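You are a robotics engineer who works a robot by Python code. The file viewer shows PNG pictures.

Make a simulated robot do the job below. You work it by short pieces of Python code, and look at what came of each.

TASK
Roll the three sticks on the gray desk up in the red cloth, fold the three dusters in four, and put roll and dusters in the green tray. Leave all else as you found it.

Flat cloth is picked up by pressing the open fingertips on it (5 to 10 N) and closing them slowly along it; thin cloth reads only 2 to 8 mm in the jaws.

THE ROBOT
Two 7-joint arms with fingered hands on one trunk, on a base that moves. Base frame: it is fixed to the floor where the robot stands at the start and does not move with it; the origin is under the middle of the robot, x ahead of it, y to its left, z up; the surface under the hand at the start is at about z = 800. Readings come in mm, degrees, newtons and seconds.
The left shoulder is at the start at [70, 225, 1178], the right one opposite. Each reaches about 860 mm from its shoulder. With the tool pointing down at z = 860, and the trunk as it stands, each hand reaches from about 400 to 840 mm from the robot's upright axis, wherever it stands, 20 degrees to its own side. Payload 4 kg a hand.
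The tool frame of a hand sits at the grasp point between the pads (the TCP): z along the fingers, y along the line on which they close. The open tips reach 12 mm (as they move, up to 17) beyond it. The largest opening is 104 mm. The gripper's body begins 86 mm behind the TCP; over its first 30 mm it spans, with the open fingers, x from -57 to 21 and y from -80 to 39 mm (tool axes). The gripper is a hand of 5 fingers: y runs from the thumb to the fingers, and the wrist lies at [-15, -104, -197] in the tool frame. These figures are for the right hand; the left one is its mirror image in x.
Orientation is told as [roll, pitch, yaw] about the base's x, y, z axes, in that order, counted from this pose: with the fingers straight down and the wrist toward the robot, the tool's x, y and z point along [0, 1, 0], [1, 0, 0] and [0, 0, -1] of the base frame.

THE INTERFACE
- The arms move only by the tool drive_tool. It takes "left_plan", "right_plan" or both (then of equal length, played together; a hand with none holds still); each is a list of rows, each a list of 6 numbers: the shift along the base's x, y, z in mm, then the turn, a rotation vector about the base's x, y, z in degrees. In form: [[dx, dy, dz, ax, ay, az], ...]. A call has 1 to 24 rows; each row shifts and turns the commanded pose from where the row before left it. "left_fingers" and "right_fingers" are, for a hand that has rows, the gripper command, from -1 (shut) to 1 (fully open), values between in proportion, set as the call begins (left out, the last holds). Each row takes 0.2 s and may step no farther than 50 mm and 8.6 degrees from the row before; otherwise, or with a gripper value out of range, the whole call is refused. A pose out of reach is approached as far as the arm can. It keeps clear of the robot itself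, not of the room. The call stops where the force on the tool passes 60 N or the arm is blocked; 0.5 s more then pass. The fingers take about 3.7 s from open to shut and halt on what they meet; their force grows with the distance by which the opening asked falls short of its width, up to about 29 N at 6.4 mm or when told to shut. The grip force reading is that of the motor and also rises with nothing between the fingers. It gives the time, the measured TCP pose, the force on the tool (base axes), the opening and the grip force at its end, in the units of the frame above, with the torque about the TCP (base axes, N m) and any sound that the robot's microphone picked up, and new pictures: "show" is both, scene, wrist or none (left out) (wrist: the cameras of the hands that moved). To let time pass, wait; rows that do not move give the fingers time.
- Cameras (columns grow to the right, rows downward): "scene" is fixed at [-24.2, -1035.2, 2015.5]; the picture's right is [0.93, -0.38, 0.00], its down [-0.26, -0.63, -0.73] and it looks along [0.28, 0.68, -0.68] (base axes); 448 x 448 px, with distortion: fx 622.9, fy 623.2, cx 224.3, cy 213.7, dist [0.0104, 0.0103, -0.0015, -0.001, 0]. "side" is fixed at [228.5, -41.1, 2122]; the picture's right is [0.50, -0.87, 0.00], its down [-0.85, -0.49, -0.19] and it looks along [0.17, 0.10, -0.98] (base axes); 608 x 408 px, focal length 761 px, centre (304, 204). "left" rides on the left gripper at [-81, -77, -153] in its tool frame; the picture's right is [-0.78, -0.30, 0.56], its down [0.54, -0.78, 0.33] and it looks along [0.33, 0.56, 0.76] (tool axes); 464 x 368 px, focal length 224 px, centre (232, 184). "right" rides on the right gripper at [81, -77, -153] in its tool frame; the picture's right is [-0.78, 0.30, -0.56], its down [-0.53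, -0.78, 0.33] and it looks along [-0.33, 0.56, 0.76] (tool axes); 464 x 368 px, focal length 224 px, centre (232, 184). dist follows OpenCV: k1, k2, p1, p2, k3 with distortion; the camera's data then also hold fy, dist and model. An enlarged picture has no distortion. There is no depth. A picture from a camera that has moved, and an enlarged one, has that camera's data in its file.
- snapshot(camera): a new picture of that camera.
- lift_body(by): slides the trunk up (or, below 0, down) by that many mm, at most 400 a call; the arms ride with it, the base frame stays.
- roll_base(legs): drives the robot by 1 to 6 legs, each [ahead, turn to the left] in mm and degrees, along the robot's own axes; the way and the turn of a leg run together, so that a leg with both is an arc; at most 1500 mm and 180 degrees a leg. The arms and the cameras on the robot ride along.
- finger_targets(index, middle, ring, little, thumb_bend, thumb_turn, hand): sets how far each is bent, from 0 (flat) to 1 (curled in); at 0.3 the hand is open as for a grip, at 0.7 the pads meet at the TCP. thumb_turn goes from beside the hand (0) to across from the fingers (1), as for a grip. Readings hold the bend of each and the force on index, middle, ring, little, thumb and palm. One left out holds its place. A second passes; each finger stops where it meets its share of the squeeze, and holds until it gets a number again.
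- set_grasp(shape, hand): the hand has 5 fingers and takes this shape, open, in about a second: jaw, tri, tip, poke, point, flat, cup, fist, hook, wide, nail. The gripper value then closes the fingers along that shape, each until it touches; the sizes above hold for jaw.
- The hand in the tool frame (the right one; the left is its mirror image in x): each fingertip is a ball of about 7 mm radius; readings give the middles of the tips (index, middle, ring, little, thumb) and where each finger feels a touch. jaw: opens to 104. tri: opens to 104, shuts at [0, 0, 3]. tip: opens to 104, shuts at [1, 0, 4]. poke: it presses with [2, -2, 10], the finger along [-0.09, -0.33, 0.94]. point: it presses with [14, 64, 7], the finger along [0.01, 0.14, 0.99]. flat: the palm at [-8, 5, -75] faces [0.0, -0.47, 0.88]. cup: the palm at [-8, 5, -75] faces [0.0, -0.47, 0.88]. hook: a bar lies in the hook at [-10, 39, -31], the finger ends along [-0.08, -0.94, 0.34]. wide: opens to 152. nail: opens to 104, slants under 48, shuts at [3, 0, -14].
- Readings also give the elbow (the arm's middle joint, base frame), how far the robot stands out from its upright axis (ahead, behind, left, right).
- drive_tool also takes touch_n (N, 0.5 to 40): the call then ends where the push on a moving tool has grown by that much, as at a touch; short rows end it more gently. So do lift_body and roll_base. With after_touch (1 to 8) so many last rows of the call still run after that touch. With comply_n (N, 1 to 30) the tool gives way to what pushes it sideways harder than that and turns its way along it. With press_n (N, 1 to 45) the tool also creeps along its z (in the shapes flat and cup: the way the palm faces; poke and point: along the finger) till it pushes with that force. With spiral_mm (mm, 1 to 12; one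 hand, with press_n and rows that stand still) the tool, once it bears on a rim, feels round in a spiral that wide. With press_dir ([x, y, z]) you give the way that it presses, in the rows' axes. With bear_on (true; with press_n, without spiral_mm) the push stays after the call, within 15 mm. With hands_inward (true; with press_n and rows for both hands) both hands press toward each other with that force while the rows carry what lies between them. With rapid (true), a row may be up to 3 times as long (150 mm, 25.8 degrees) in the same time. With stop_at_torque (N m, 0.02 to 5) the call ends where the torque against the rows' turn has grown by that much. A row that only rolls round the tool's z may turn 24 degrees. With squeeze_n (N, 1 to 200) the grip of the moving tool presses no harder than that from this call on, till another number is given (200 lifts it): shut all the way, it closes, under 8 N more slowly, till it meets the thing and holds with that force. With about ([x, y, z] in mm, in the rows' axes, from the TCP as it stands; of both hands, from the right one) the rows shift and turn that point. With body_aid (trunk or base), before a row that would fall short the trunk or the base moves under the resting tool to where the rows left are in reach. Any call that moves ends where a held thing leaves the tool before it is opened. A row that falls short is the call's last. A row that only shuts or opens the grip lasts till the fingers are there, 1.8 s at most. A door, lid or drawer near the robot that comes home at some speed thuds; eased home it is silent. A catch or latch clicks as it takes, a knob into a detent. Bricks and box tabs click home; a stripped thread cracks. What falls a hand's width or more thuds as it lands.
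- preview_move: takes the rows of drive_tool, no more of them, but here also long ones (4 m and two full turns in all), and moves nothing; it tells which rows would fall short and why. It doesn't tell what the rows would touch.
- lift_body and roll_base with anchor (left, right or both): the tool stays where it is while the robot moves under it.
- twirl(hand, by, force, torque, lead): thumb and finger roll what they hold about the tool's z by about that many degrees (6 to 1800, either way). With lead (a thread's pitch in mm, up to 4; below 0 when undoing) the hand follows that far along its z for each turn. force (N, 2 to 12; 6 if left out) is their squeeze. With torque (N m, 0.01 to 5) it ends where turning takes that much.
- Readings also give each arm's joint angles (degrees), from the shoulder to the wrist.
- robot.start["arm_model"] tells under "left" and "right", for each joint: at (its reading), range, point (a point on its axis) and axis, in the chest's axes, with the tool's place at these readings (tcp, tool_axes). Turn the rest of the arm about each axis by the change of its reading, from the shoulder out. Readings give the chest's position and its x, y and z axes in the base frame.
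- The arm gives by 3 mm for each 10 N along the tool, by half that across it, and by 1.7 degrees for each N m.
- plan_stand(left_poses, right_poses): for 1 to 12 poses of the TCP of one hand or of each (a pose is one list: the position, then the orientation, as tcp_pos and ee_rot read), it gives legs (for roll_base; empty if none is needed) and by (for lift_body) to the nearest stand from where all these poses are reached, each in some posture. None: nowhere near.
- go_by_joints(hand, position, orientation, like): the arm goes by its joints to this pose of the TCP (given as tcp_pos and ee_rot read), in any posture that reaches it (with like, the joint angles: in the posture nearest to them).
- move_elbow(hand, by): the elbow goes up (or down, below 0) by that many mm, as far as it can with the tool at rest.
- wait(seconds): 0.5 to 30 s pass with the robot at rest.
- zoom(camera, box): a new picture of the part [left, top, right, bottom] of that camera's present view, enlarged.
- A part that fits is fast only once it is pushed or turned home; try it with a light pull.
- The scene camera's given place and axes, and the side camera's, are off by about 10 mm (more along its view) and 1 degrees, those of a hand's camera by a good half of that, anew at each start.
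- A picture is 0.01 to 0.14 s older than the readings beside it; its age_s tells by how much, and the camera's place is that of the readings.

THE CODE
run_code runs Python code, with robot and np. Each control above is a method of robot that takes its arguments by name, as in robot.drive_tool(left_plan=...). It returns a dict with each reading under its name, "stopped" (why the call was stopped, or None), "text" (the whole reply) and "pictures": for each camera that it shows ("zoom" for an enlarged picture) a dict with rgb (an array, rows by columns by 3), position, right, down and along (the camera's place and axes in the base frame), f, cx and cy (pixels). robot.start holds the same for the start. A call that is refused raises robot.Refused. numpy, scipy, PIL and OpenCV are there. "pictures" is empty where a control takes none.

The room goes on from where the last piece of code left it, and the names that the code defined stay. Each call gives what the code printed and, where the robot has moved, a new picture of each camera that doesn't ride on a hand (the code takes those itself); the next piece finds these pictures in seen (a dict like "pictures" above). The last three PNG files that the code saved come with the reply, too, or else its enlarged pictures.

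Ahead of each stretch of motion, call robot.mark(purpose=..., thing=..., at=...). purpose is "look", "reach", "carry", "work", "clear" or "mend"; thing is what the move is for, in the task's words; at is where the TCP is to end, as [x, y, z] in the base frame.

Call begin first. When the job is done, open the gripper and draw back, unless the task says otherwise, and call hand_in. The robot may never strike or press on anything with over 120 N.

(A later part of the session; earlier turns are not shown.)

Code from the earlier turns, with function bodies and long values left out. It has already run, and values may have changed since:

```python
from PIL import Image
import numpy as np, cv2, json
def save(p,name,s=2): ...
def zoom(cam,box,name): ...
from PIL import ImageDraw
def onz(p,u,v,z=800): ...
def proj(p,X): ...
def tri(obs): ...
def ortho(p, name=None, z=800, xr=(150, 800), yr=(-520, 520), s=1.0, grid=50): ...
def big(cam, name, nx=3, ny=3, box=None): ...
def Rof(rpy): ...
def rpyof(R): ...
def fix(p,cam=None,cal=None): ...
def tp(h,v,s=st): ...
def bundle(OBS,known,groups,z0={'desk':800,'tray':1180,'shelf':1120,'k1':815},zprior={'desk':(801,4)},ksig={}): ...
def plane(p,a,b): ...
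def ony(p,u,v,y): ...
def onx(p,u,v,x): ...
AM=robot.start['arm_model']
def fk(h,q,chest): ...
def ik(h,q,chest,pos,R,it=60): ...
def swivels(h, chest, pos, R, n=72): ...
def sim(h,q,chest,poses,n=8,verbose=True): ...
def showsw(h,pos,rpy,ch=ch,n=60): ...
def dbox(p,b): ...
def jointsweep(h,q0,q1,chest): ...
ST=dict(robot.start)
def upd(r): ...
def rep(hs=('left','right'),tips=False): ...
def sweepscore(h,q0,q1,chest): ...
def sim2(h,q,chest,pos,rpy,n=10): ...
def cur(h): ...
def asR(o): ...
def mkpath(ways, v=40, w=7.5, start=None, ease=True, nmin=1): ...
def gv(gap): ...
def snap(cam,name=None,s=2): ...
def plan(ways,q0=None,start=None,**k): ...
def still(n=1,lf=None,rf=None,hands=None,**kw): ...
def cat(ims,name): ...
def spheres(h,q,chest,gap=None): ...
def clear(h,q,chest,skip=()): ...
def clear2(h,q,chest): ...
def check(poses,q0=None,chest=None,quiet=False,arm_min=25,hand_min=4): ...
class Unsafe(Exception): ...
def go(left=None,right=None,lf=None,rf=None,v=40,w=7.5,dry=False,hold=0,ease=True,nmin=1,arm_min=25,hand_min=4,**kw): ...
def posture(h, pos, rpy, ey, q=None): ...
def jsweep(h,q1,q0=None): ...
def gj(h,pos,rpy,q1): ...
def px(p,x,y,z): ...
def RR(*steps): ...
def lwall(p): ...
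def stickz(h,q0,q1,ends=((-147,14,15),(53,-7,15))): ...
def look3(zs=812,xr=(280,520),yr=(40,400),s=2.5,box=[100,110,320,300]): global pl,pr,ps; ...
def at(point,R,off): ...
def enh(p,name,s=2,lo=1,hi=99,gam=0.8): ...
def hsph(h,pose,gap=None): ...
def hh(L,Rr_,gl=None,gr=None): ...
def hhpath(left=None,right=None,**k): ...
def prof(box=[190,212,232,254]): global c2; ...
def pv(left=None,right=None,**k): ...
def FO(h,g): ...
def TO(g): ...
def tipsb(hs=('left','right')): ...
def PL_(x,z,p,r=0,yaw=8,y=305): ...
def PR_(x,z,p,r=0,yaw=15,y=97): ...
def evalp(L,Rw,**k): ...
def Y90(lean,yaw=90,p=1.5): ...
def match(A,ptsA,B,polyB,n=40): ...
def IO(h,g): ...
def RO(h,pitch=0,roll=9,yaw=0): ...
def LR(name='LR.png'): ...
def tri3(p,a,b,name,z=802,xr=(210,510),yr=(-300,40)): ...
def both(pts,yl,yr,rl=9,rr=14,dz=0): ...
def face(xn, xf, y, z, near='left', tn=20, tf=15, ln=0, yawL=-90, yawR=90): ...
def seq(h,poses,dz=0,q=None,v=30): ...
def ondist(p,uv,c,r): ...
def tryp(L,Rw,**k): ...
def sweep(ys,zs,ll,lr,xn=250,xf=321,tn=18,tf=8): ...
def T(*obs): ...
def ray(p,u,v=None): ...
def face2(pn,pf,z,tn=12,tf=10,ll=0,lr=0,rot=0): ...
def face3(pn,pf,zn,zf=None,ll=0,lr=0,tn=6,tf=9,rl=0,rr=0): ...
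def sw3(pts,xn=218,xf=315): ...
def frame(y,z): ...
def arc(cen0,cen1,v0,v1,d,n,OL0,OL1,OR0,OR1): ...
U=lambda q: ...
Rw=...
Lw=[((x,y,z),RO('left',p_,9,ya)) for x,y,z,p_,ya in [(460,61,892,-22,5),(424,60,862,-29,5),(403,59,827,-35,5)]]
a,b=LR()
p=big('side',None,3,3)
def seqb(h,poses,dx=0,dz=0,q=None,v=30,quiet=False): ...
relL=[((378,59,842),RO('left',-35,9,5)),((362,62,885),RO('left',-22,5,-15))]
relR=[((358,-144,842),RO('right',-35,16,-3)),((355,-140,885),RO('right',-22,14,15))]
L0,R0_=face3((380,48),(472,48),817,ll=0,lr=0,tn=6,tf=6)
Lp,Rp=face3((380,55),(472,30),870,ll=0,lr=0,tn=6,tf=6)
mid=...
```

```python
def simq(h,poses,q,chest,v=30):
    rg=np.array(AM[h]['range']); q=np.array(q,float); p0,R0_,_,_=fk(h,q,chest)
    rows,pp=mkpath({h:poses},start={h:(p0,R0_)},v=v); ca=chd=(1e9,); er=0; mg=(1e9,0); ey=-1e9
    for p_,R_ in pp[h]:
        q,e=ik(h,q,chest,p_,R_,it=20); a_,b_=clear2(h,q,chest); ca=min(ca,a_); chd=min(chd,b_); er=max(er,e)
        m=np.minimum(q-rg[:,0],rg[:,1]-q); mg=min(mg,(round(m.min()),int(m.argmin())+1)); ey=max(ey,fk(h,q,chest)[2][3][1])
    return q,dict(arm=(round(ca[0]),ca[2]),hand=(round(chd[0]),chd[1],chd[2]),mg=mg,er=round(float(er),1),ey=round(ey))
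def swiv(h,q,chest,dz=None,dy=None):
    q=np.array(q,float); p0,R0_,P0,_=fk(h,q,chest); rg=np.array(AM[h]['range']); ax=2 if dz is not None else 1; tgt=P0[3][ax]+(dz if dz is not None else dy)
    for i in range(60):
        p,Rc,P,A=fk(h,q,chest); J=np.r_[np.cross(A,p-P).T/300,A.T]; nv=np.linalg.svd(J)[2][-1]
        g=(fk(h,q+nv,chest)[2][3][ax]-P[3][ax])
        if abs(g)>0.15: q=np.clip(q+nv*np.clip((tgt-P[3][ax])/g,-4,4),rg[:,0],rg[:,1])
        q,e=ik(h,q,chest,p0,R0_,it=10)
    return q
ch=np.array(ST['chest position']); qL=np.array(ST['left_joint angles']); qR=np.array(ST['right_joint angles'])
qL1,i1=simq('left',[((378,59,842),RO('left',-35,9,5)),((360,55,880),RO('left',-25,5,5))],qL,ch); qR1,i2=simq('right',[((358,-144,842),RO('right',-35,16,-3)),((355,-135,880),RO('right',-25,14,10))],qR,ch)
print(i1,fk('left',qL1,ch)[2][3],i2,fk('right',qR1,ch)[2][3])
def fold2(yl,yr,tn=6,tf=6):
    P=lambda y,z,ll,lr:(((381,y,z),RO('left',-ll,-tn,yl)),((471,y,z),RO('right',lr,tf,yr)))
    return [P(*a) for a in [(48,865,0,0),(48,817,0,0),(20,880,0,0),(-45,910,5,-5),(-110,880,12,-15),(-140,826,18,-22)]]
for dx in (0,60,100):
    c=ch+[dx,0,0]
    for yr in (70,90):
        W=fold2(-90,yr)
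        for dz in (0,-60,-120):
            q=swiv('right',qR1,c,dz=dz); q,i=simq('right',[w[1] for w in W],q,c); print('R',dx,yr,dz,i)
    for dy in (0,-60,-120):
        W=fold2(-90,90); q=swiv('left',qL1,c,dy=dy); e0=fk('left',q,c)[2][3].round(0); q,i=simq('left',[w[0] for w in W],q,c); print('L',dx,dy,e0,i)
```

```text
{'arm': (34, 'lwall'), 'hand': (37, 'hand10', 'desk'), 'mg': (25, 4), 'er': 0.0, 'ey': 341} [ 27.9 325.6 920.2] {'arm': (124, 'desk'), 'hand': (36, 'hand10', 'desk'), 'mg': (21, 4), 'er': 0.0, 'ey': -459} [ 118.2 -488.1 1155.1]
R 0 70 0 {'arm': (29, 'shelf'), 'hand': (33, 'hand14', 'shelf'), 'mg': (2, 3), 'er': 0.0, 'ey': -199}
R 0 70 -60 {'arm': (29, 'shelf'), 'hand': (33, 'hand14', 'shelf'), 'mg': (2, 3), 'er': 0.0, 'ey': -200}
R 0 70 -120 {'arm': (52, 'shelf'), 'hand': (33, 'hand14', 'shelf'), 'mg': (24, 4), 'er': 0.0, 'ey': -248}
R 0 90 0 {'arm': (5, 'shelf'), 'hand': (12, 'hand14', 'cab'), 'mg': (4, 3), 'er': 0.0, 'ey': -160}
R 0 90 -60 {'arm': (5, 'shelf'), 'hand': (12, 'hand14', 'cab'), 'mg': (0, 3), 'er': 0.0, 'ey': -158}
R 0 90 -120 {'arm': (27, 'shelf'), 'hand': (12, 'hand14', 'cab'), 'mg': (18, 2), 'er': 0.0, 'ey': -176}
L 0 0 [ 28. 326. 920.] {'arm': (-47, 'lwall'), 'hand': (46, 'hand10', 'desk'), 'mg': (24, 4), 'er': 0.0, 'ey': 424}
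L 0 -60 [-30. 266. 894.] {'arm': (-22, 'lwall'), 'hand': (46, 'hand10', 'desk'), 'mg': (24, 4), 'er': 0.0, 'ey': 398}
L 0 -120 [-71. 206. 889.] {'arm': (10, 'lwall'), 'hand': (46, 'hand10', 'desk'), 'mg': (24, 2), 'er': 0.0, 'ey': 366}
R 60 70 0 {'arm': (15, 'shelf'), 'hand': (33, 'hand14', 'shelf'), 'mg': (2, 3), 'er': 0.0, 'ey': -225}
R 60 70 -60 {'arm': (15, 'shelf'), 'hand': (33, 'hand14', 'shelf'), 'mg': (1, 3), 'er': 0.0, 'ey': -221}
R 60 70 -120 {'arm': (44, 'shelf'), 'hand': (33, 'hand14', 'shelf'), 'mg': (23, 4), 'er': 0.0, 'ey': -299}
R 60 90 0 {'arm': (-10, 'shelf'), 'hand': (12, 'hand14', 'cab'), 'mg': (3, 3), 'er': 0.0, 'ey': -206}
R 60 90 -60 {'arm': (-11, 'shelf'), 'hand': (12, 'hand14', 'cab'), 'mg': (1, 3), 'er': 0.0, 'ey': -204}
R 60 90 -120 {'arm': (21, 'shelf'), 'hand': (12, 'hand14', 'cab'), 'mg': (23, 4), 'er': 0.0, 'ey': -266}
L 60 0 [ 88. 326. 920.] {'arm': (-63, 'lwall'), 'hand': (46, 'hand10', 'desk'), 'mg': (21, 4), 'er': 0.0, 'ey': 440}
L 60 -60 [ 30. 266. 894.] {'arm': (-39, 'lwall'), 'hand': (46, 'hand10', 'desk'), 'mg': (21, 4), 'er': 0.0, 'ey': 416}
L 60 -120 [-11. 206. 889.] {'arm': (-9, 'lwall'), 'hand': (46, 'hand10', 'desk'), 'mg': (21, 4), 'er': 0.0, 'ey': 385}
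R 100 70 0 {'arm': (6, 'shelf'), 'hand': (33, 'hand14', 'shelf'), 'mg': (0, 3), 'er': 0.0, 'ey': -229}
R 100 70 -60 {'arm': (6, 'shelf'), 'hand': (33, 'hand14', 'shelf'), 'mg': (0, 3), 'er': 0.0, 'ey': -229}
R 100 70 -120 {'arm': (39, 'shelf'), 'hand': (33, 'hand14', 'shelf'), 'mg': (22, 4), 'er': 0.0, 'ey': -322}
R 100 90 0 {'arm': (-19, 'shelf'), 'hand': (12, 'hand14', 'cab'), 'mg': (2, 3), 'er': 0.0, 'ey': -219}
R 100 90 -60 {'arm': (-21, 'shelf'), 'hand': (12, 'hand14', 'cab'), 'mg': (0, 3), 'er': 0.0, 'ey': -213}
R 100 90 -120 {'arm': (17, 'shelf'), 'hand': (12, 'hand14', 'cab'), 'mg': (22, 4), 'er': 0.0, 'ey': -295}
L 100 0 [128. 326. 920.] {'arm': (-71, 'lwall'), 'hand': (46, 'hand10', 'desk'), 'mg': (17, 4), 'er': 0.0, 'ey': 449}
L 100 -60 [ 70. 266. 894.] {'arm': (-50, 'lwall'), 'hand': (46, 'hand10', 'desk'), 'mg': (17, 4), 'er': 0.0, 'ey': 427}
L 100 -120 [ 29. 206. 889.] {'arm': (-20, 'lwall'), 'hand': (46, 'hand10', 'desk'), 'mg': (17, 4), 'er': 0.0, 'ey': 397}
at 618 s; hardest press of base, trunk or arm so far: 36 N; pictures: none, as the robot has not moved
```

```python
qL1,i1=simq('left',[((380,59,842),RO('left',-35,9,5)),((385,52,885),RO('left',-25,5,5))],qL,ch)
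def fold2B(yl,yr,tn=6,tf=6,le=22,re=-20):
    P=lambda y,z,ll,lr:(((471,y,z),RO('left',-ll,tf,yl)),((381,y,z),RO('right',lr,-tn,yr)))
    return [P(*a) for a in [(48,865,0,0),(48,817,0,0),(20,880,0,0),(-45,910,le*.3,re*.25),(-110,880,le*.7,re*.7),(-140,826,le,re)]]
for yl in (-65,-75,-90):
    W=fold2B(yl,90)
    for dy in (0,-60,-120):
        q=swiv('left',qL1,ch,dy=dy); e0=fk('left',q,ch)[2][3].round(0); q,i=simq('left',[((450,40,885),RO('left',-12,5,-15))]+[w[0] for w in W],q,ch); print('L',yl,dy,e0,i)
    print('hh',[hh(*w,30,30) for w in W[:2]],[hh(*w,0,0) for w in W[1:]])
for dz in (0,-60,-120,-160):
    q=swiv('right',qR1,ch,dz=dz); q,i=simq('right',[w[1] for w in W],q,ch); print('R',dz,i)
```

```text
L -65 0 [ 47. 319. 925.] {'arm': (24, 'lwall'), 'hand': (40, 'hand14', 'shelf'), 'mg': (23, 2), 'er': 0.0, 'ey': 353}
L -65 -60 [ -8. 259. 896.] {'arm': (65, 'lwall'), 'hand': (40, 'hand14', 'shelf'), 'mg': (18, 2), 'er': 0.0, 'ey': 312}
L -65 -120 [-46. 199. 890.] {'arm': (89, 'shelf'), 'hand': (40, 'hand14', 'shelf'), 'mg': (14, 2), 'er': 0.0, 'ey': 272}
hh [(19, 10, 6), (19, 10, 6)] [(19, 11, 8), (19, 11, 8), (16, 11, 8), (23, 11, 8), (30, 11, 6)]
L -75 0 [ 47. 319. 925.] {'arm': (21, 'lwall'), 'hand': (33, 'hand14', 'shelf'), 'mg': (18, 2), 'er': 0.0, 'ey': 356}
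L -75 -60 [ -8. 259. 896.] {'arm': (61, 'lwall'), 'hand': (33, 'hand14', 'shelf'), 'mg': (15, 2), 'er': 0.0, 'ey': 315}
L -75 -120 [-46. 199. 890.] {'arm': (72, 'shelf'), 'hand': (33, 'hand14', 'shelf'), 'mg': (12, 2), 'er': 0.0, 'ey': 276}
hh [(23, 11, 8), (23, 11, 8)] [(23, 11, 8), (23, 11, 8), (22, 11, 8), (30, 11, 8), (31, 7, 8)]
L -90 0 [ 47. 319. 925.] {'arm': (18, 'lwall'), 'hand': (33, 'hand14', 'shelf'), 'mg': (11, 2), 'er': 22.3, 'ey': 358}
L -90 -60 [ -8. 259. 896.] {'arm': (45, 'shelf'), 'hand': (33, 'hand14', 'shelf'), 'mg': (9, 2), 'er': 21.7, 'ey': 319}
L -90 -120 [-46. 199. 890.] {'arm': (48, 'shelf'), 'hand': (33, 'hand14', 'shelf'), 'mg': (8, 2), 'er': 20.7, 'ey': 279}
hh [(30, 11, 8), (30, 11, 8)] [(30, 11, 8), (30, 11, 8), (30, 11, 8), (34, 0, 3), (30, 7, 8)]
R 0 {'arm': (95, 'shelf'), 'hand': (45, 'hand10', 'desk'), 'mg': (3, 3), 'er': 0.0, 'ey': -230}
R -60 {'arm': (95, 'shelf'), 'hand': (45, 'hand10', 'desk'), 'mg': (0, 3), 'er': 0.0, 'ey': -223}
R -120 {'arm': (109, 'shelf'), 'hand': (45, 'hand10', 'desk'), 'mg': (22, 4), 'er': 0.0, 'ey': -310}
R -160 {'arm': (118, 'shelf'), 'hand': (45, 'hand10', 'desk'), 'mg': (22, 4), 'er': 0.0, 'ey': -314}
at 618 s; hardest press of base, trunk or arm so far: 36 N; pictures: none, as the robot has not moved
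```

```python
robot.mark(purpose='clear',thing='yellow duster (first fold done)',at=[385,52,885])
Lw=[((400,59,828),RO('left',-35,9,5)),((392,60,831),RO('left',-35,9,5)),((376,60,840),RO('left',-34,9,5)),((372,56,862),RO('left',-30,7,5)),((385,52,888),RO('left',-25,5,5))]
Rw=[((380,-144,828),RO('right',-35,16,-3)),((372,-145,831),RO('right',-35,16,-3)),((356,-145,841),RO('right',-34,16,-3)),((352,-140,863),RO('right',-30,15,3)),((358,-128,888),RO('right',-25,14,12))]
print(evalp(Lw,Rw))
r=still(3,lf=gv(24),rf=gv(24))
r=go(Lw,Rw,v=11,w=5,hand_min=0)
rep()
a,b=LR(); p=big('side',None,3,3); tri3(p,a,b,'t3.png',z=805,xr=(280,560),yr=(-220,140))
```

```text
{'left': (33, 40, 342, 28, np.float64(0.0)), 'right': (130, 40, -463, 21, np.float64(0.0)), 'hh': (32, 15, 15)}
{'left_mean force': [0.1, 0.46, -0.62], 'right_mean force': [0.71, -0.08, 3.29], 'hardest press of base, trunk or arm so far': '36 N', 'stops so far': 2}
t 621.4 stopped None chest [-141.4, 0.1, 1219.0]
left [384.7, 52.6, 888.0] [-5.2, -25.2, 4.9] F [-0.4, -0.7, -2.7] gap 25.8 grip 0.1 ff [0.1, 0.0, 0.0, 0.0, 0.0, 0.0] 
   q [19.5, 19.4, -50.9, 115.9, -23.0, -75.5, 61.7] elbow [46.0, 320.0, 925.0] clear 56 ('fore0.0', 'lwall')
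right [358.9, -127.4, 888.5] [14.1, -25.3, 12.2] F [-1.2, 0.0, 1.5] gap 25.5 grip 0.0 ff [0.1, 0.0, 0.1, 0.0, 0.0, 0.1] 
   q [76.4, 55.3, -117.7, 122.8, -18.5, -46.2, 117.1] elbow [122.0, -487.0, 1163.0] clear 215 ('hand9', 'shelf')
at 621 s; hardest press of base, trunk or arm so far: 36 N; pictures: scene, side, LR.png, t3.png
```

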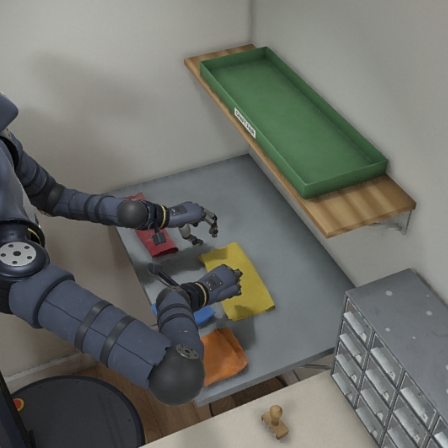

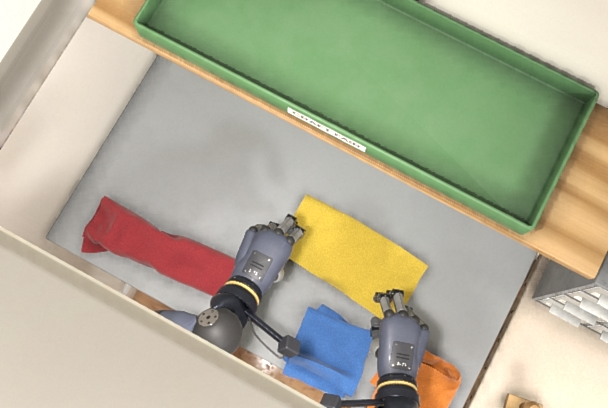

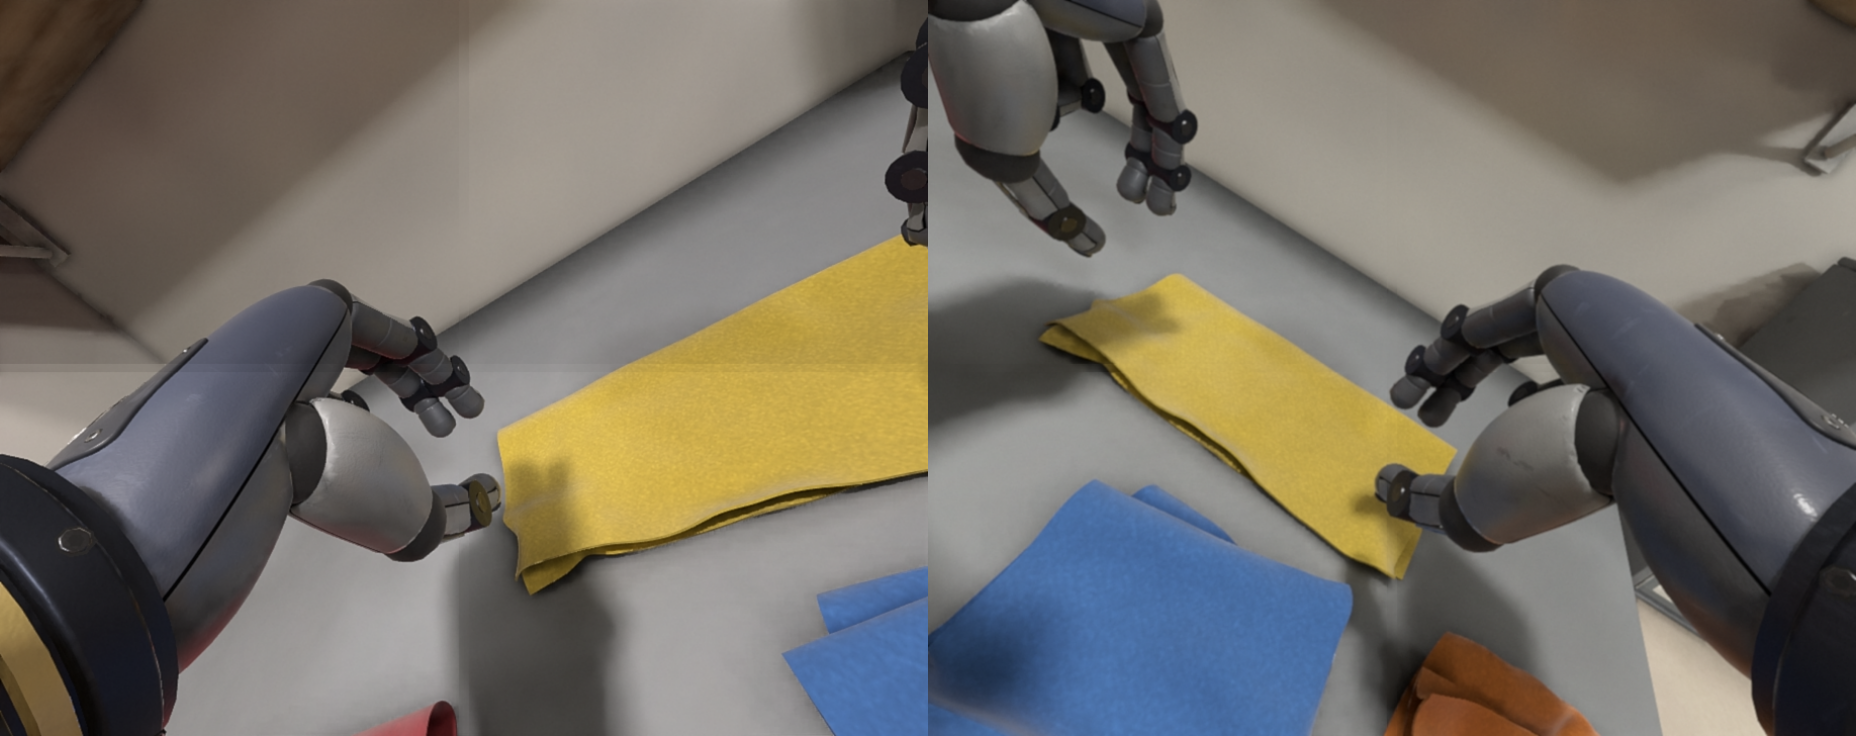

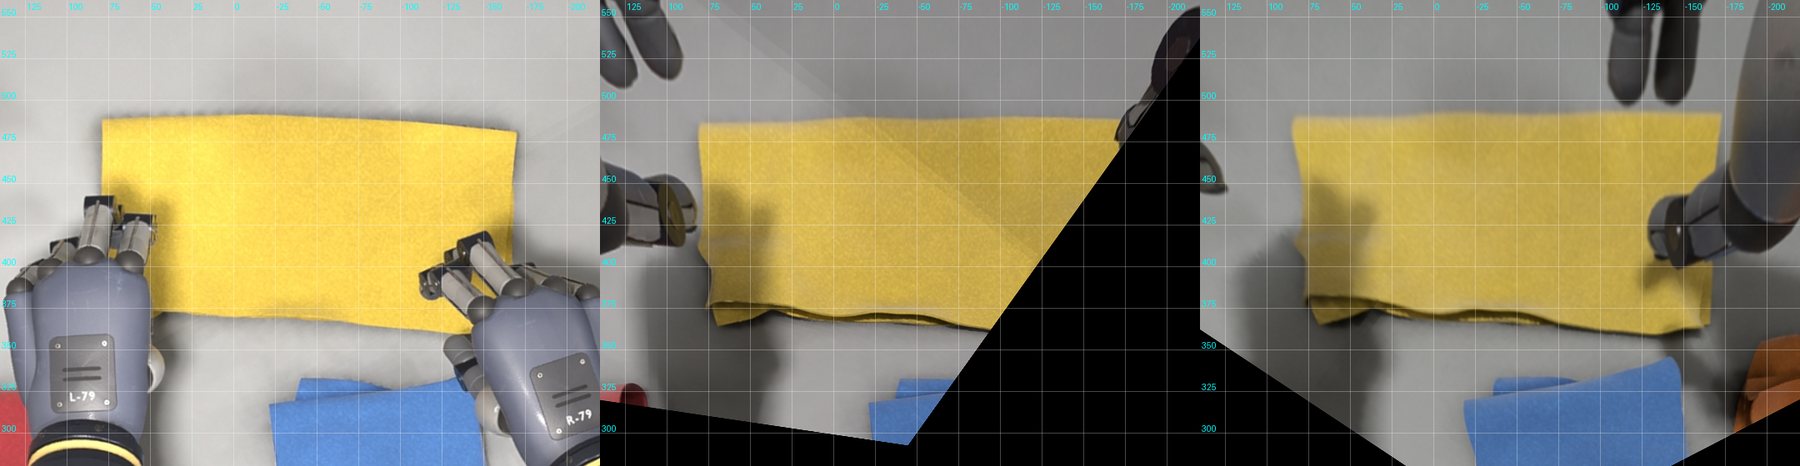

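```python
za=zoom('left',[235,205,335,305],'za'); za['cam']='left'
zb=zoom('right',[45,125,145,205],'zb'); zb['cam']='right'
z1=big('scene',None,1,1,box=[195,235,245,285])
Image.fromarray(np.hstack([cv2.resize(U(za),(928,736),interpolation=cv2.INTER_CUBIC),cv2.resize(U(zb),(928,736),interpolation=cv2.INTER_CUBIC)])).save('ab.png'); enh(z1,'z1_e',2)
```

```text
za (368, 464, 3) 825.7 37.0 -77.3
zb (368, 464, 3) 1032.2 862.2 271.4
at 621 s; hardest press of base, trunk or arm so far: 36 N; pictures: zb.png, ab.png, z1_e.png
```

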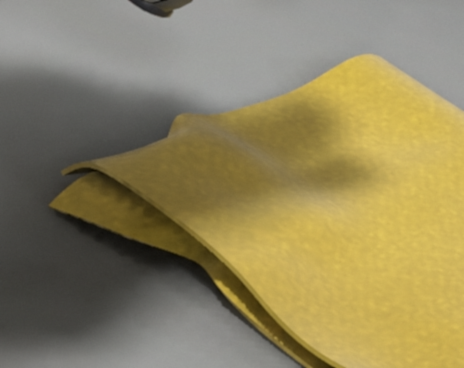

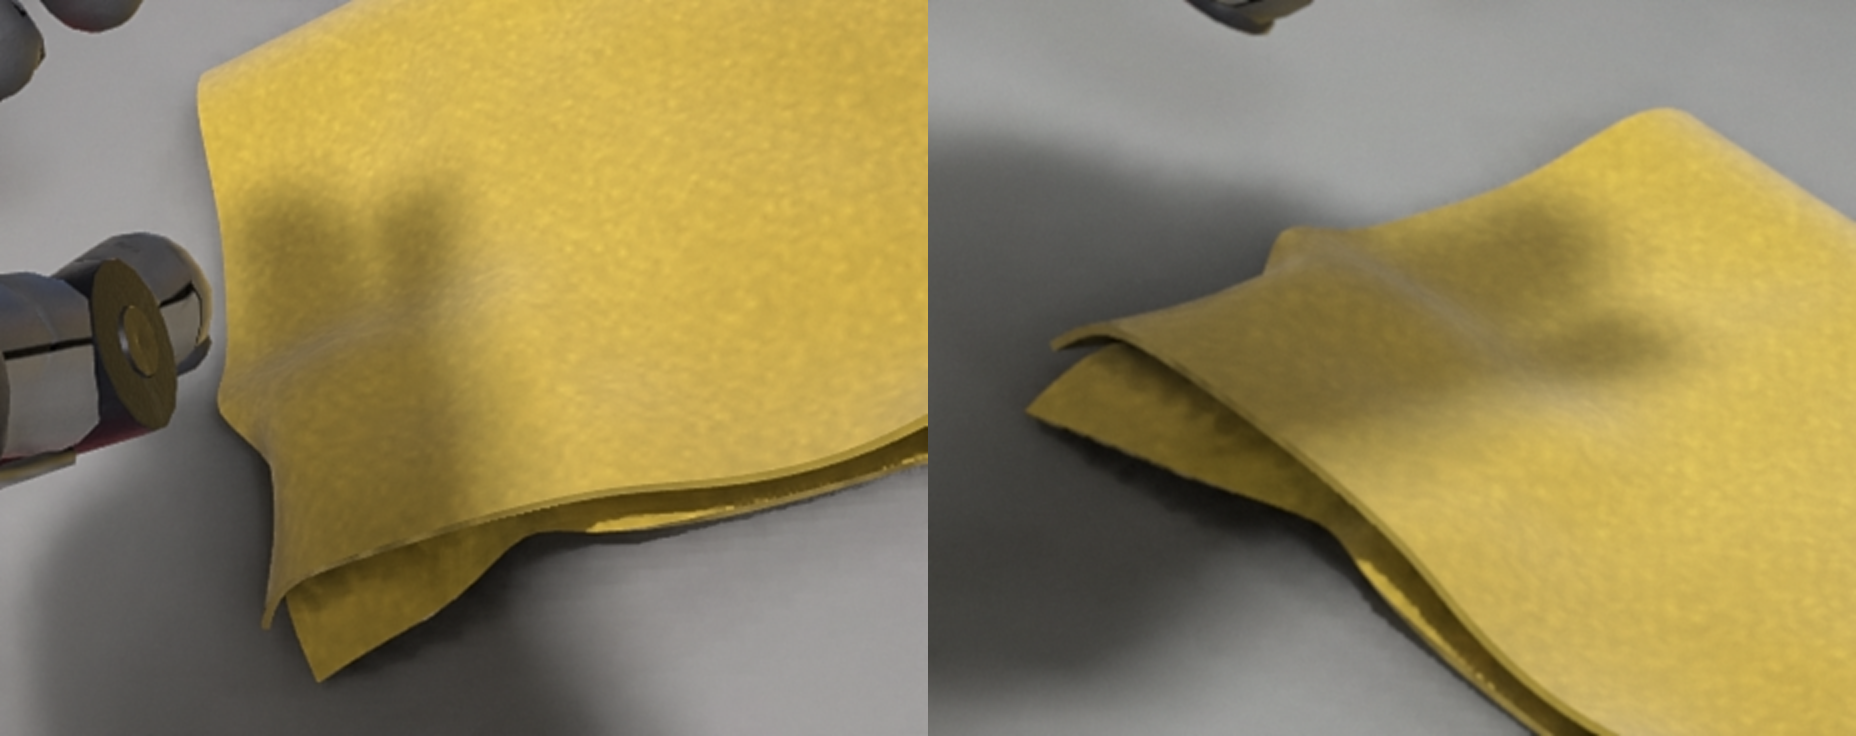

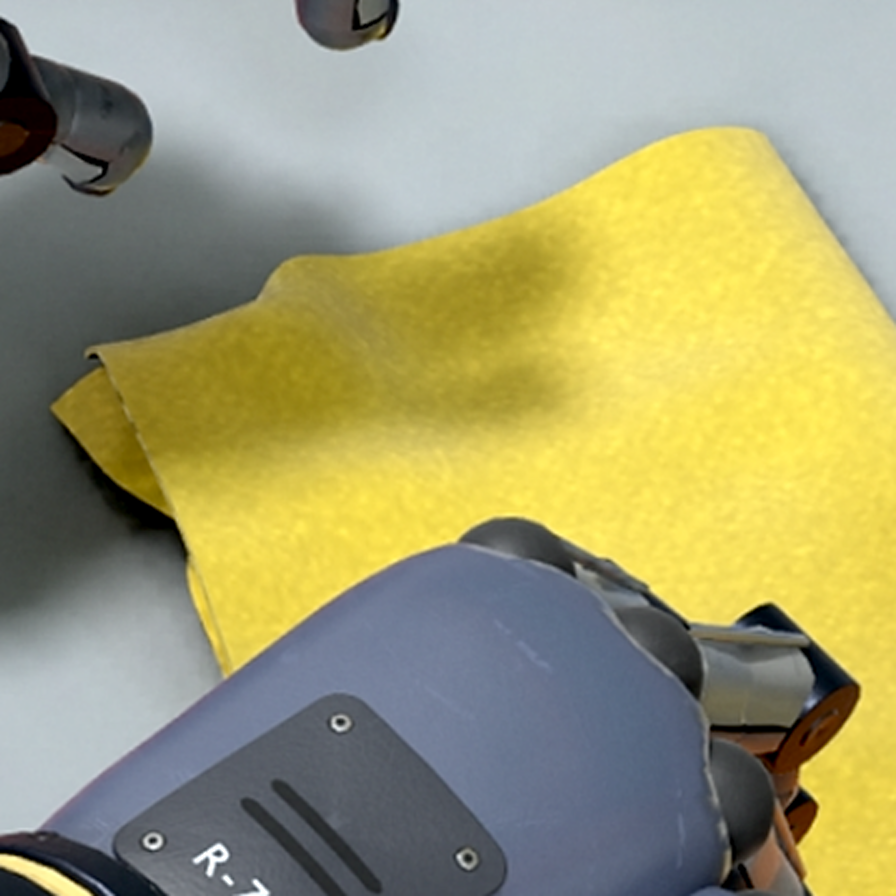

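```python
print('low corner',T((za,(319/2,682/2)),(zb,((1026-928)/2,412/2)),(z1,(50/2,408/2))))
print('top corner',T((za,(266/2,628/2)),(zb,((1052-928)/2,347/2)),(z1,(86/2,354/2))))
print('arch',T((za,(530/2,535/2)),(zb,((1325-928)/2,525/2))))
print('ridge',T((za,(219/2,405/2)),(zb,((1290-928)/2,228/2)),(z1,(288/2,257/2))))
print('crease',T((za,(199/2,85/2)),(zb,((1655-928)/2,108/2)),(z1,(735/2,127/2))))
A=fix(za);B=fix(zb)
lowB=(np.array([(1026,412),(1120,452),(1220,492),(1290,510),(1325,525),(1360,575),(1420,635),(1500,705)])-[928,0])/2
match(A,np.array([(370,652),(430,617),(480,575),(510,543),(560,532),(640,532),(720,520)])/2,B,lowB)
topB=(np.array([(1052,347),(1085,333),(1120,333),(1180,365),(1250,418),(1330,485),(1400,560),(1480,650),(1560,715)])-[928,0])/2
match(A,np.array([(280,592),(310,574),(380,553),(450,530),(530,510),(620,493),(720,482),(820,462)])/2,B,topB)
```

```text
low corner (array([366.4,  70.6, 802. ]), [0.5, 0.9, 1.0])
top corner (array([374.6,  76.6, 804.4]), [0.5, 0.9, 0.9])
arch (array([375.5,  36.9, 804. ]), [0.7, 0.7])
ridge (array([408.5,  78.4, 809.7]), [0.7, 1.0, 0.8])
crease (array([483.2,  80.8, 806. ]), [0.8, 2.3, 1.5])
(np.float64(185.0), np.float64(326.0)) [ 74. 217.] [364.1  60.3 808. ] [0.0, 0.0]
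(np.float64(215.0), np.float64(308.5)) [113. 233.] [365.4  50.8 809.1] [0.0, 0.0]
(np.float64(240.0), np.float64(287.5)) [152. 248.] [369.6  43.8 807.3] [0.0, 0.0]
(np.float64(255.0), np.float64(271.5)) [180. 255.] [372.9  39.2 806.6] [0.0, 0.0]
(np.float64(280.0), np.float64(266.0)) [194. 261.] [367.2  30.  814.4] [0.0, 0.0]
(np.float64(320.0), np.float64(266.0)) [208. 277.] [359.1  18.6 822.2] [0.0, 0.0]
(np.float64(360.0), np.float64(260.0)) [242. 314.] [362.   11.  814.7] [0.0, 0.0]
(np.float64(140.0), np.float64(296.0)) [ 79. 166.] [373.1  70.  812.7] [0.0, 0.0]
(np.float64(155.0), np.float64(287.0)) [ 94. 166.] [369.7  62.  819.5] [0.0, 0.0]
(np.float64(190.0), np.float64(276.5)) [122. 180.] [364.8  49.  826.2] [0.0, 0.0]
(np.float64(225.0), np.float64(265.0)) [157. 206.] [365.6  40.2 824.7] [0.0, 0.0]
(np.float64(265.0), np.float64(255.0)) [192. 235.] [366.   30.5 822.6] [0.0, 0.0]
(np.float64(310.0), np.float64(246.5)) [231. 274.] [368.5  21.2 815.8] [0.0, 0.0]
(np.float64(360.0), np.float64(241.0)) [267. 315.] [369.   10.4 810.6] [0.0, 0.0]
(np.float64(410.0), np.float64(231.0)) [304. 348.] [368.3  -1.2 808.9] [0.0, 0.0]
at 621 s; hardest press of base, trunk or arm so far: 36 N; pictures: none, as the robot has not moved
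```

```python
robot.mark(purpose='reach',thing='yellow duster (left end, for the second fold)',at=[380,38,817])
upd(robot.move_elbow(hand='left',by=-22)); upd(robot.move_elbow(hand='right',by=-110))
rep()
OL=RO('left',0,6,-78); OR_=RO('right',0,-10,90)
Lw=[((450,45,890),RO('left',-12,5,-18)),((470,55,875),RO('left',-3,6,-60)),((468,44,838),OL)]
Rw=[((350,-100,890),RO('right',-18,8,35)),((358,-20,875),RO('right',-6,-4,72)),((368,38,832),OR_)]
print(evalp(Lw,Rw))
```

```text
t 623.9 stopped None chest [-141.6, -0.1, 1218.4]
left [384.8, 52.4, 888.0] [-5.2, -25.3, 4.9] F [0.2, -0.8, -1.1] gap 25.8 grip 0.0 ff [0.1, 0.0, 0.0, 0.0, 0.1, 0.0] 
   q [13.8, 14.3, -44.1, 115.9, -25.3, -72.3, 54.2] elbow [20.0, 293.0, 908.0] clear 82 ('fore0.0', 'lwall')
right [358.5, -128.0, 888.2] [14.0, -25.1, 12.2] F [-0.8, -0.1, 2.8] gap 25.5 grip 0.0 ff [0.1, 0.0, 0.0, 0.1, 0.1, 0.0] 
   q [31.9, 56.0, -64.8, 122.9, -3.2, -41.1, 79.2] elbow [41.0, -489.0, 1054.0] clear 215 ('hand8', 'cab')
{'left': (33, 67, 344, 30, np.float64(0.0)), 'right': (145, 66, -324, 21, np.float64(0.0)), 'hh': (40, 11, 8)}
at 624 s; hardest press of base, trunk or arm so far: 36 N; pictures: scene, side
```

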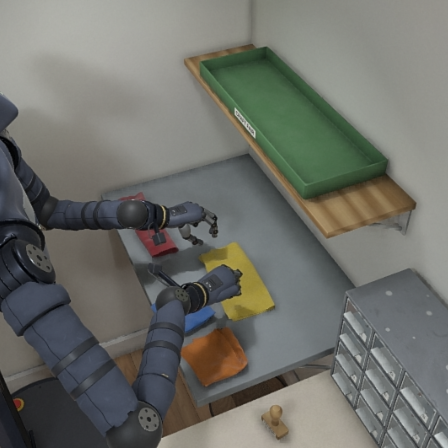

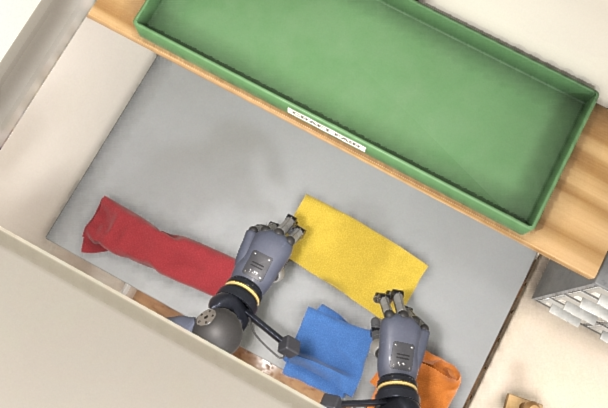

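```python
r=go(Lw,Rw,lf=gv(34),rf=gv(34),v=30)
rep(tips=True); tipsb()
a,b=LR()
```

```text
t 626.9 stopped None chest [-141.5, -0.0, 1218.6]
left [468.1, 43.6, 838.4] [-5.6, -0.1, -77.8] F [-0.2, -0.4, -0.7] gap 34.2 grip 0.1 ff [0.1, 0.0, 0.0, 0.0, 0.0, 0.0] 
   q [53.6, 13.1, -47.7, 55.3, 75.9, -72.6, -52.8] elbow [198.0, 285.1, 1037.0] clear 91 ('hand14', 'shelf')
   tips [[-8.4, 23.8, 3.5], [8.6, 25.0, 3.7], [25.8, -7.3, -57.2], [35.8, -8.4, -62.3], [-0.5, -25.6, 2.8]] bend [0.57, 0.57, 0.95, 0.96, 0.57, 1.0]
right [367.6, 37.9, 831.8] [-9.9, -0.1, 89.9] F [-0.6, -0.7, 0.8] gap 33.9 grip 0.0 ff [0.0, 0.1, 0.0, 0.0, 0.1, 0.1] 
   q [79.2, 21.4, -109.1, 88.3, 87.9, -29.2, -28.2] elbow [236.0, -328.0, 1153.0] clear 147 ('fore0.8', 'shelf')
   tips [[7.2, 24.0, 3.8], [-8.4, 23.7, 3.9], [-24.2, -6.2, -55.2], [-35.7, -7.9, -62.8], [-0.2, -24.9, 3.0]] bend [0.57, 0.57, 0.95, 0.96, 0.57, 1.0]
left [[464.6, 18.5, 835.8], [481.4, 20.9, 833.9], [497.1, 57.4, 892.8], [507.1, 60.7, 896.9], [461.9, 68.5, 835.6]]
right [[361.2, 61.9, 826.9], [376.6, 61.6, 829.4], [381.9, 31.6, 890.3], [392.0, 29.8, 899.8], [368.3, 13.0, 828.8]]
at 627 s; hardest press of base, trunk or arm so far: 36 N; pictures: scene, side, LR.png
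```

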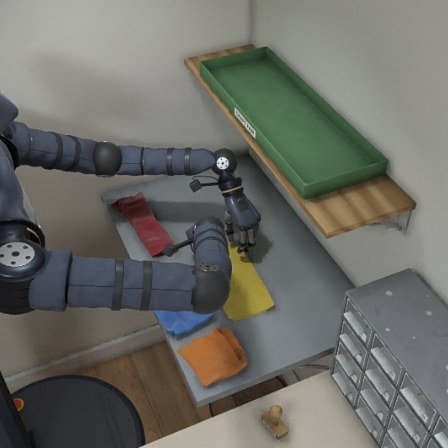

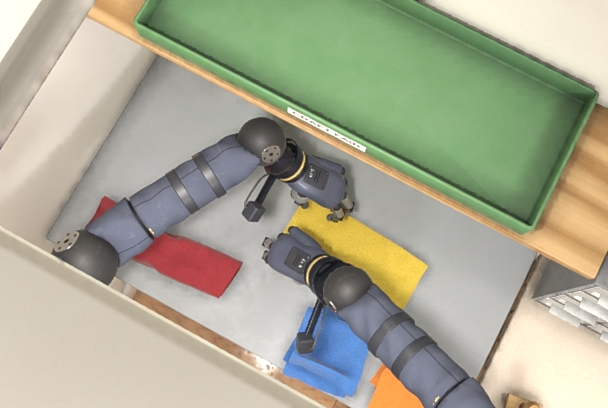

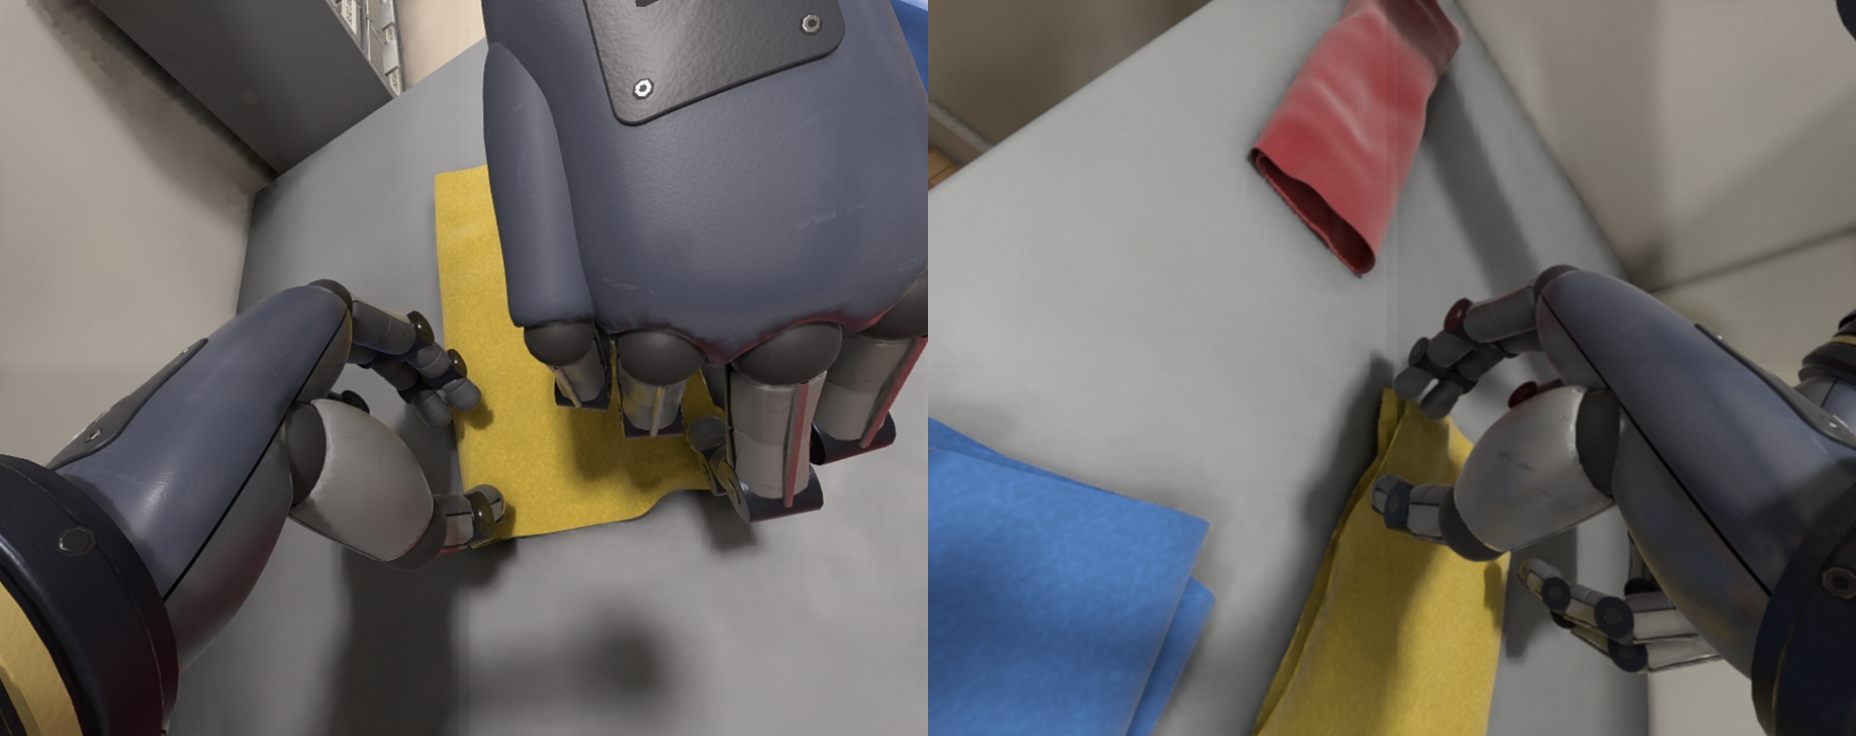

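```python
zb=zoom('right',[205,170,285,270],'zb'); zb['cam']='right'; B=fix(zb)
I=Image.fromarray(U(zb)).resize((1392,1104),Image.LANCZOS); d=ImageDraw.Draw(I)
for X in [(366.4,70.6,802),(372,63,803),(387,63,806),(379,14,806),(375.5,37,804)]:
    u,v=proj(B,X)*3; d.ellipse([u-4,v-4,u+4,v+4],outline=(255,0,0),width=2)
p,R=cur('right'); R=asR(R)
for t in ST['right_fingertips']:
    X=p+R@np.array(t); u,v=proj(B,X)*3; rr=7*B['f']*3/np.linalg.norm(X-B['position']); d.ellipse([u-rr,v-rr,u+rr,v+rr],outline=(0,255,255),width=1)
I.save('zb_m.png')
ortho(B,'zo.png',z=803,xr=(345,415),yr=(-10,90),s=10,grid=5)
```

```text
zb (368, 464, 3) 825.7 184.2 51.5
at 627 s; hardest press of base, trunk or arm so far: 36 N; pictures: zb.png, zb_m.png, zo.png
```

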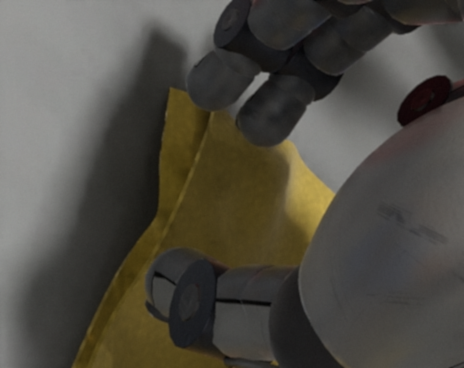

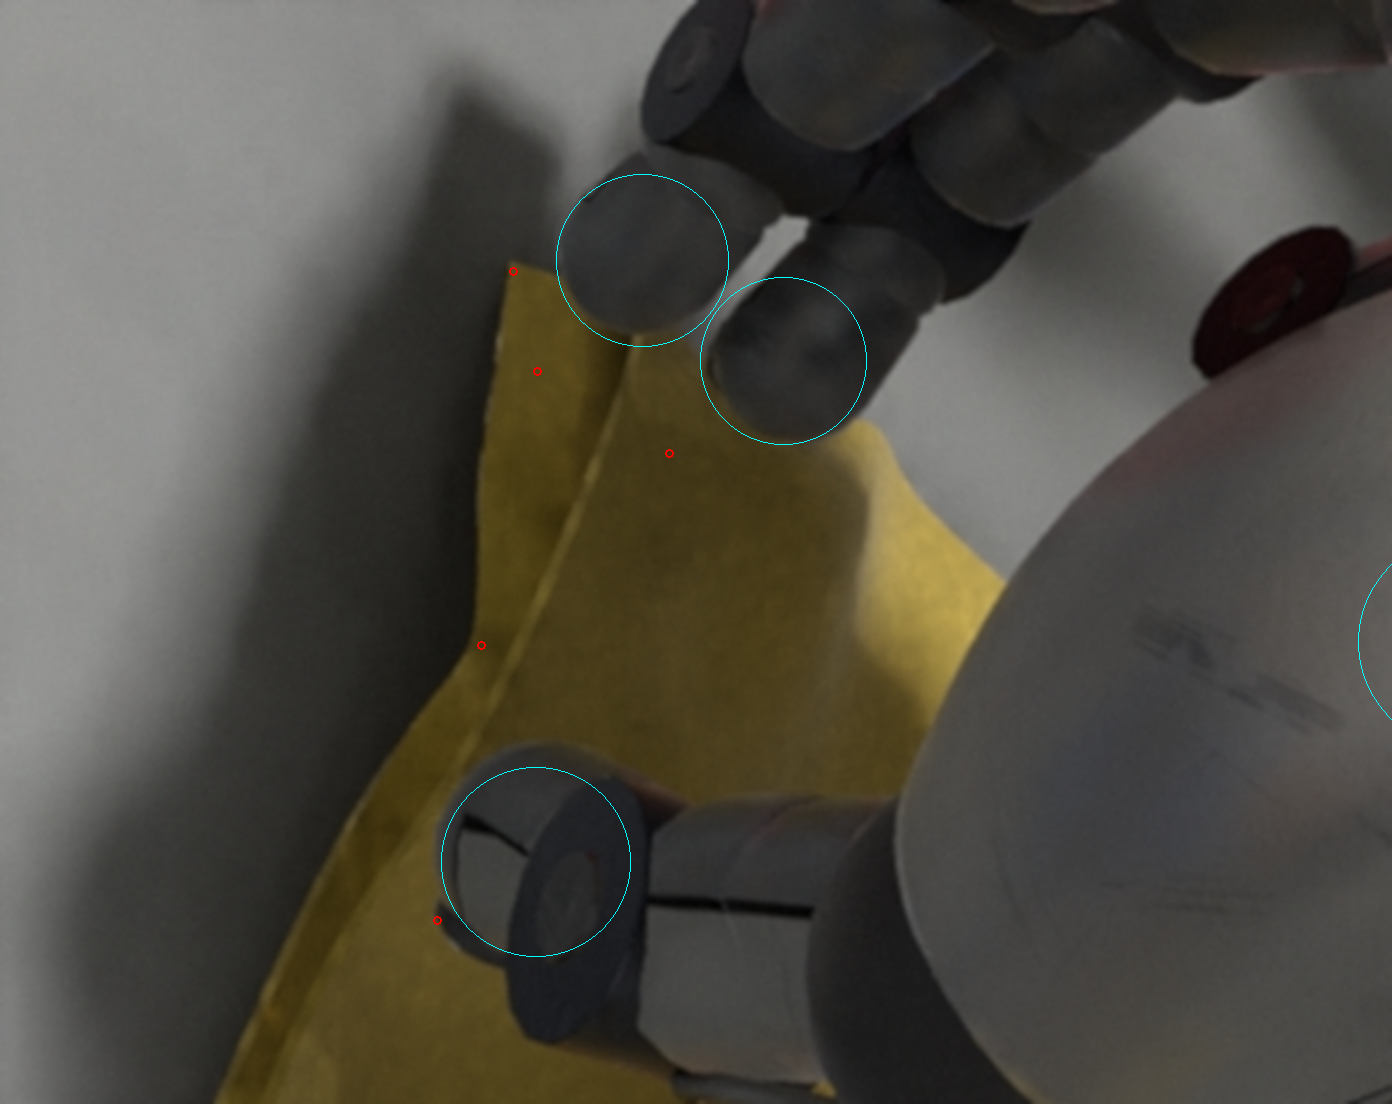

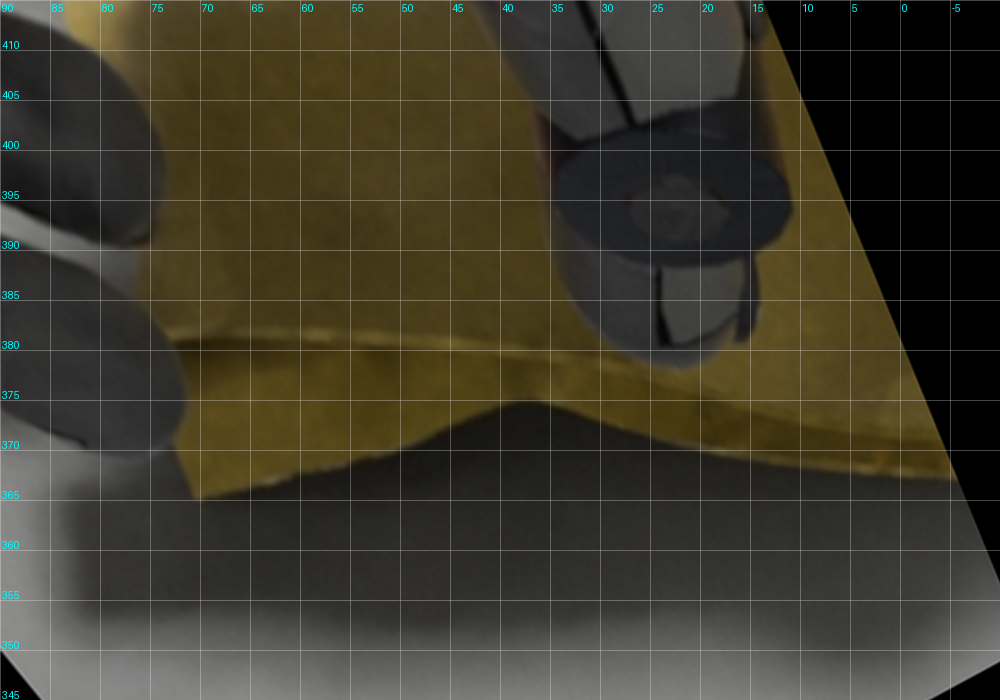

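```python
Lw=[((468,44,824),OL),((468,44,818),OL)]
Rw=[((373.5,39,820),OR_),((379,39,816),OR_)]
r=go(Lw,Rw,v=5,hand_min=0)
r=still(6,hands=['left','right'],press_n=8,press_dir=[0,0,-1])
rep(tips=True); tipsb()
a,b=LR()
zb=zoom('right',[205,170,285,270],'zb'); zb['cam']='right'; enh(zb,'zb_e',2)
```

```text
{'left_mean force': [-0.02, 0.49, 5.6], 'right_mean force': [0.21, -0.39, 5.66], 'right_touch': [[13.1, 23.4, 11.4], None, None, None, None], 'hardest press of base, trunk or arm so far': '36 N', 'stops so far': 2}
t 630.2 stopped None chest [-143.2, 0.0, 1218.7]
left [468.8, 44.0, 813.7] [-5.8, 0.2, -78.1] F [1.2, 1.1, 9.1] gap 32.7 grip 0.1 ff [0.0, 0.2, 0.0, 0.0, 0.0, 0.1] 
   q [53.1, 11.1, -47.7, 49.8, 75.8, -70.9, -57.0] elbow [198.0, 274.0, 1033.0] clear 103 ('fore0.0', 'lwall')
   tips [[-8.4, 23.8, 3.5], [8.2, 24.3, 3.8], [25.8, -7.3, -57.2], [35.8, -8.4, -62.3], [-0.5, -25.6, 2.8]] bend [0.57, 0.57, 0.95, 0.96, 0.58, 1.0]
right [379.4, 40.4, 814.1] [-10.4, -0.4, 90.1] F [0.9, -0.9, 7.6] gap 34.4 grip 0.0 ff [4.1, 0.1, 0.0, 0.1, 0.0, 0.0] 
   q [76.1, 19.9, -107.8, 83.1, 90.7, -28.8, -34.4] elbow [234.0, -319.0, 1136.0] clear 152 ('fore0.8', 'shelf')
   tips [[9.2, 23.2, 3.4], [-8.4, 23.7, 3.9], [-24.2, -6.2, -55.2], [-35.7, -7.9, -62.8], [-0.4, -25.6, 3.3]] bend [0.58, 0.57, 0.95, 0.96, 0.56, 1.0]
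left [[465.2, 18.9, 811.0], [481.4, 21.8, 809.0], [498.1, 57.4, 868.0], [508.1, 60.7, 872.1], [462.8, 68.9, 811.1]]
right [[370.9, 63.6, 809.3], [388.3, 64.1, 811.9], [393.2, 33.8, 872.7], [403.2, 32.1, 882.3], [380.4, 14.8, 810.7]]
zb (368, 464, 3) 825.7 184.2 51.5
at 630 s; hardest press of base, trunk or arm so far: 36 N; pictures: scene, side, LR.png, zb.png, zb_e.png
```

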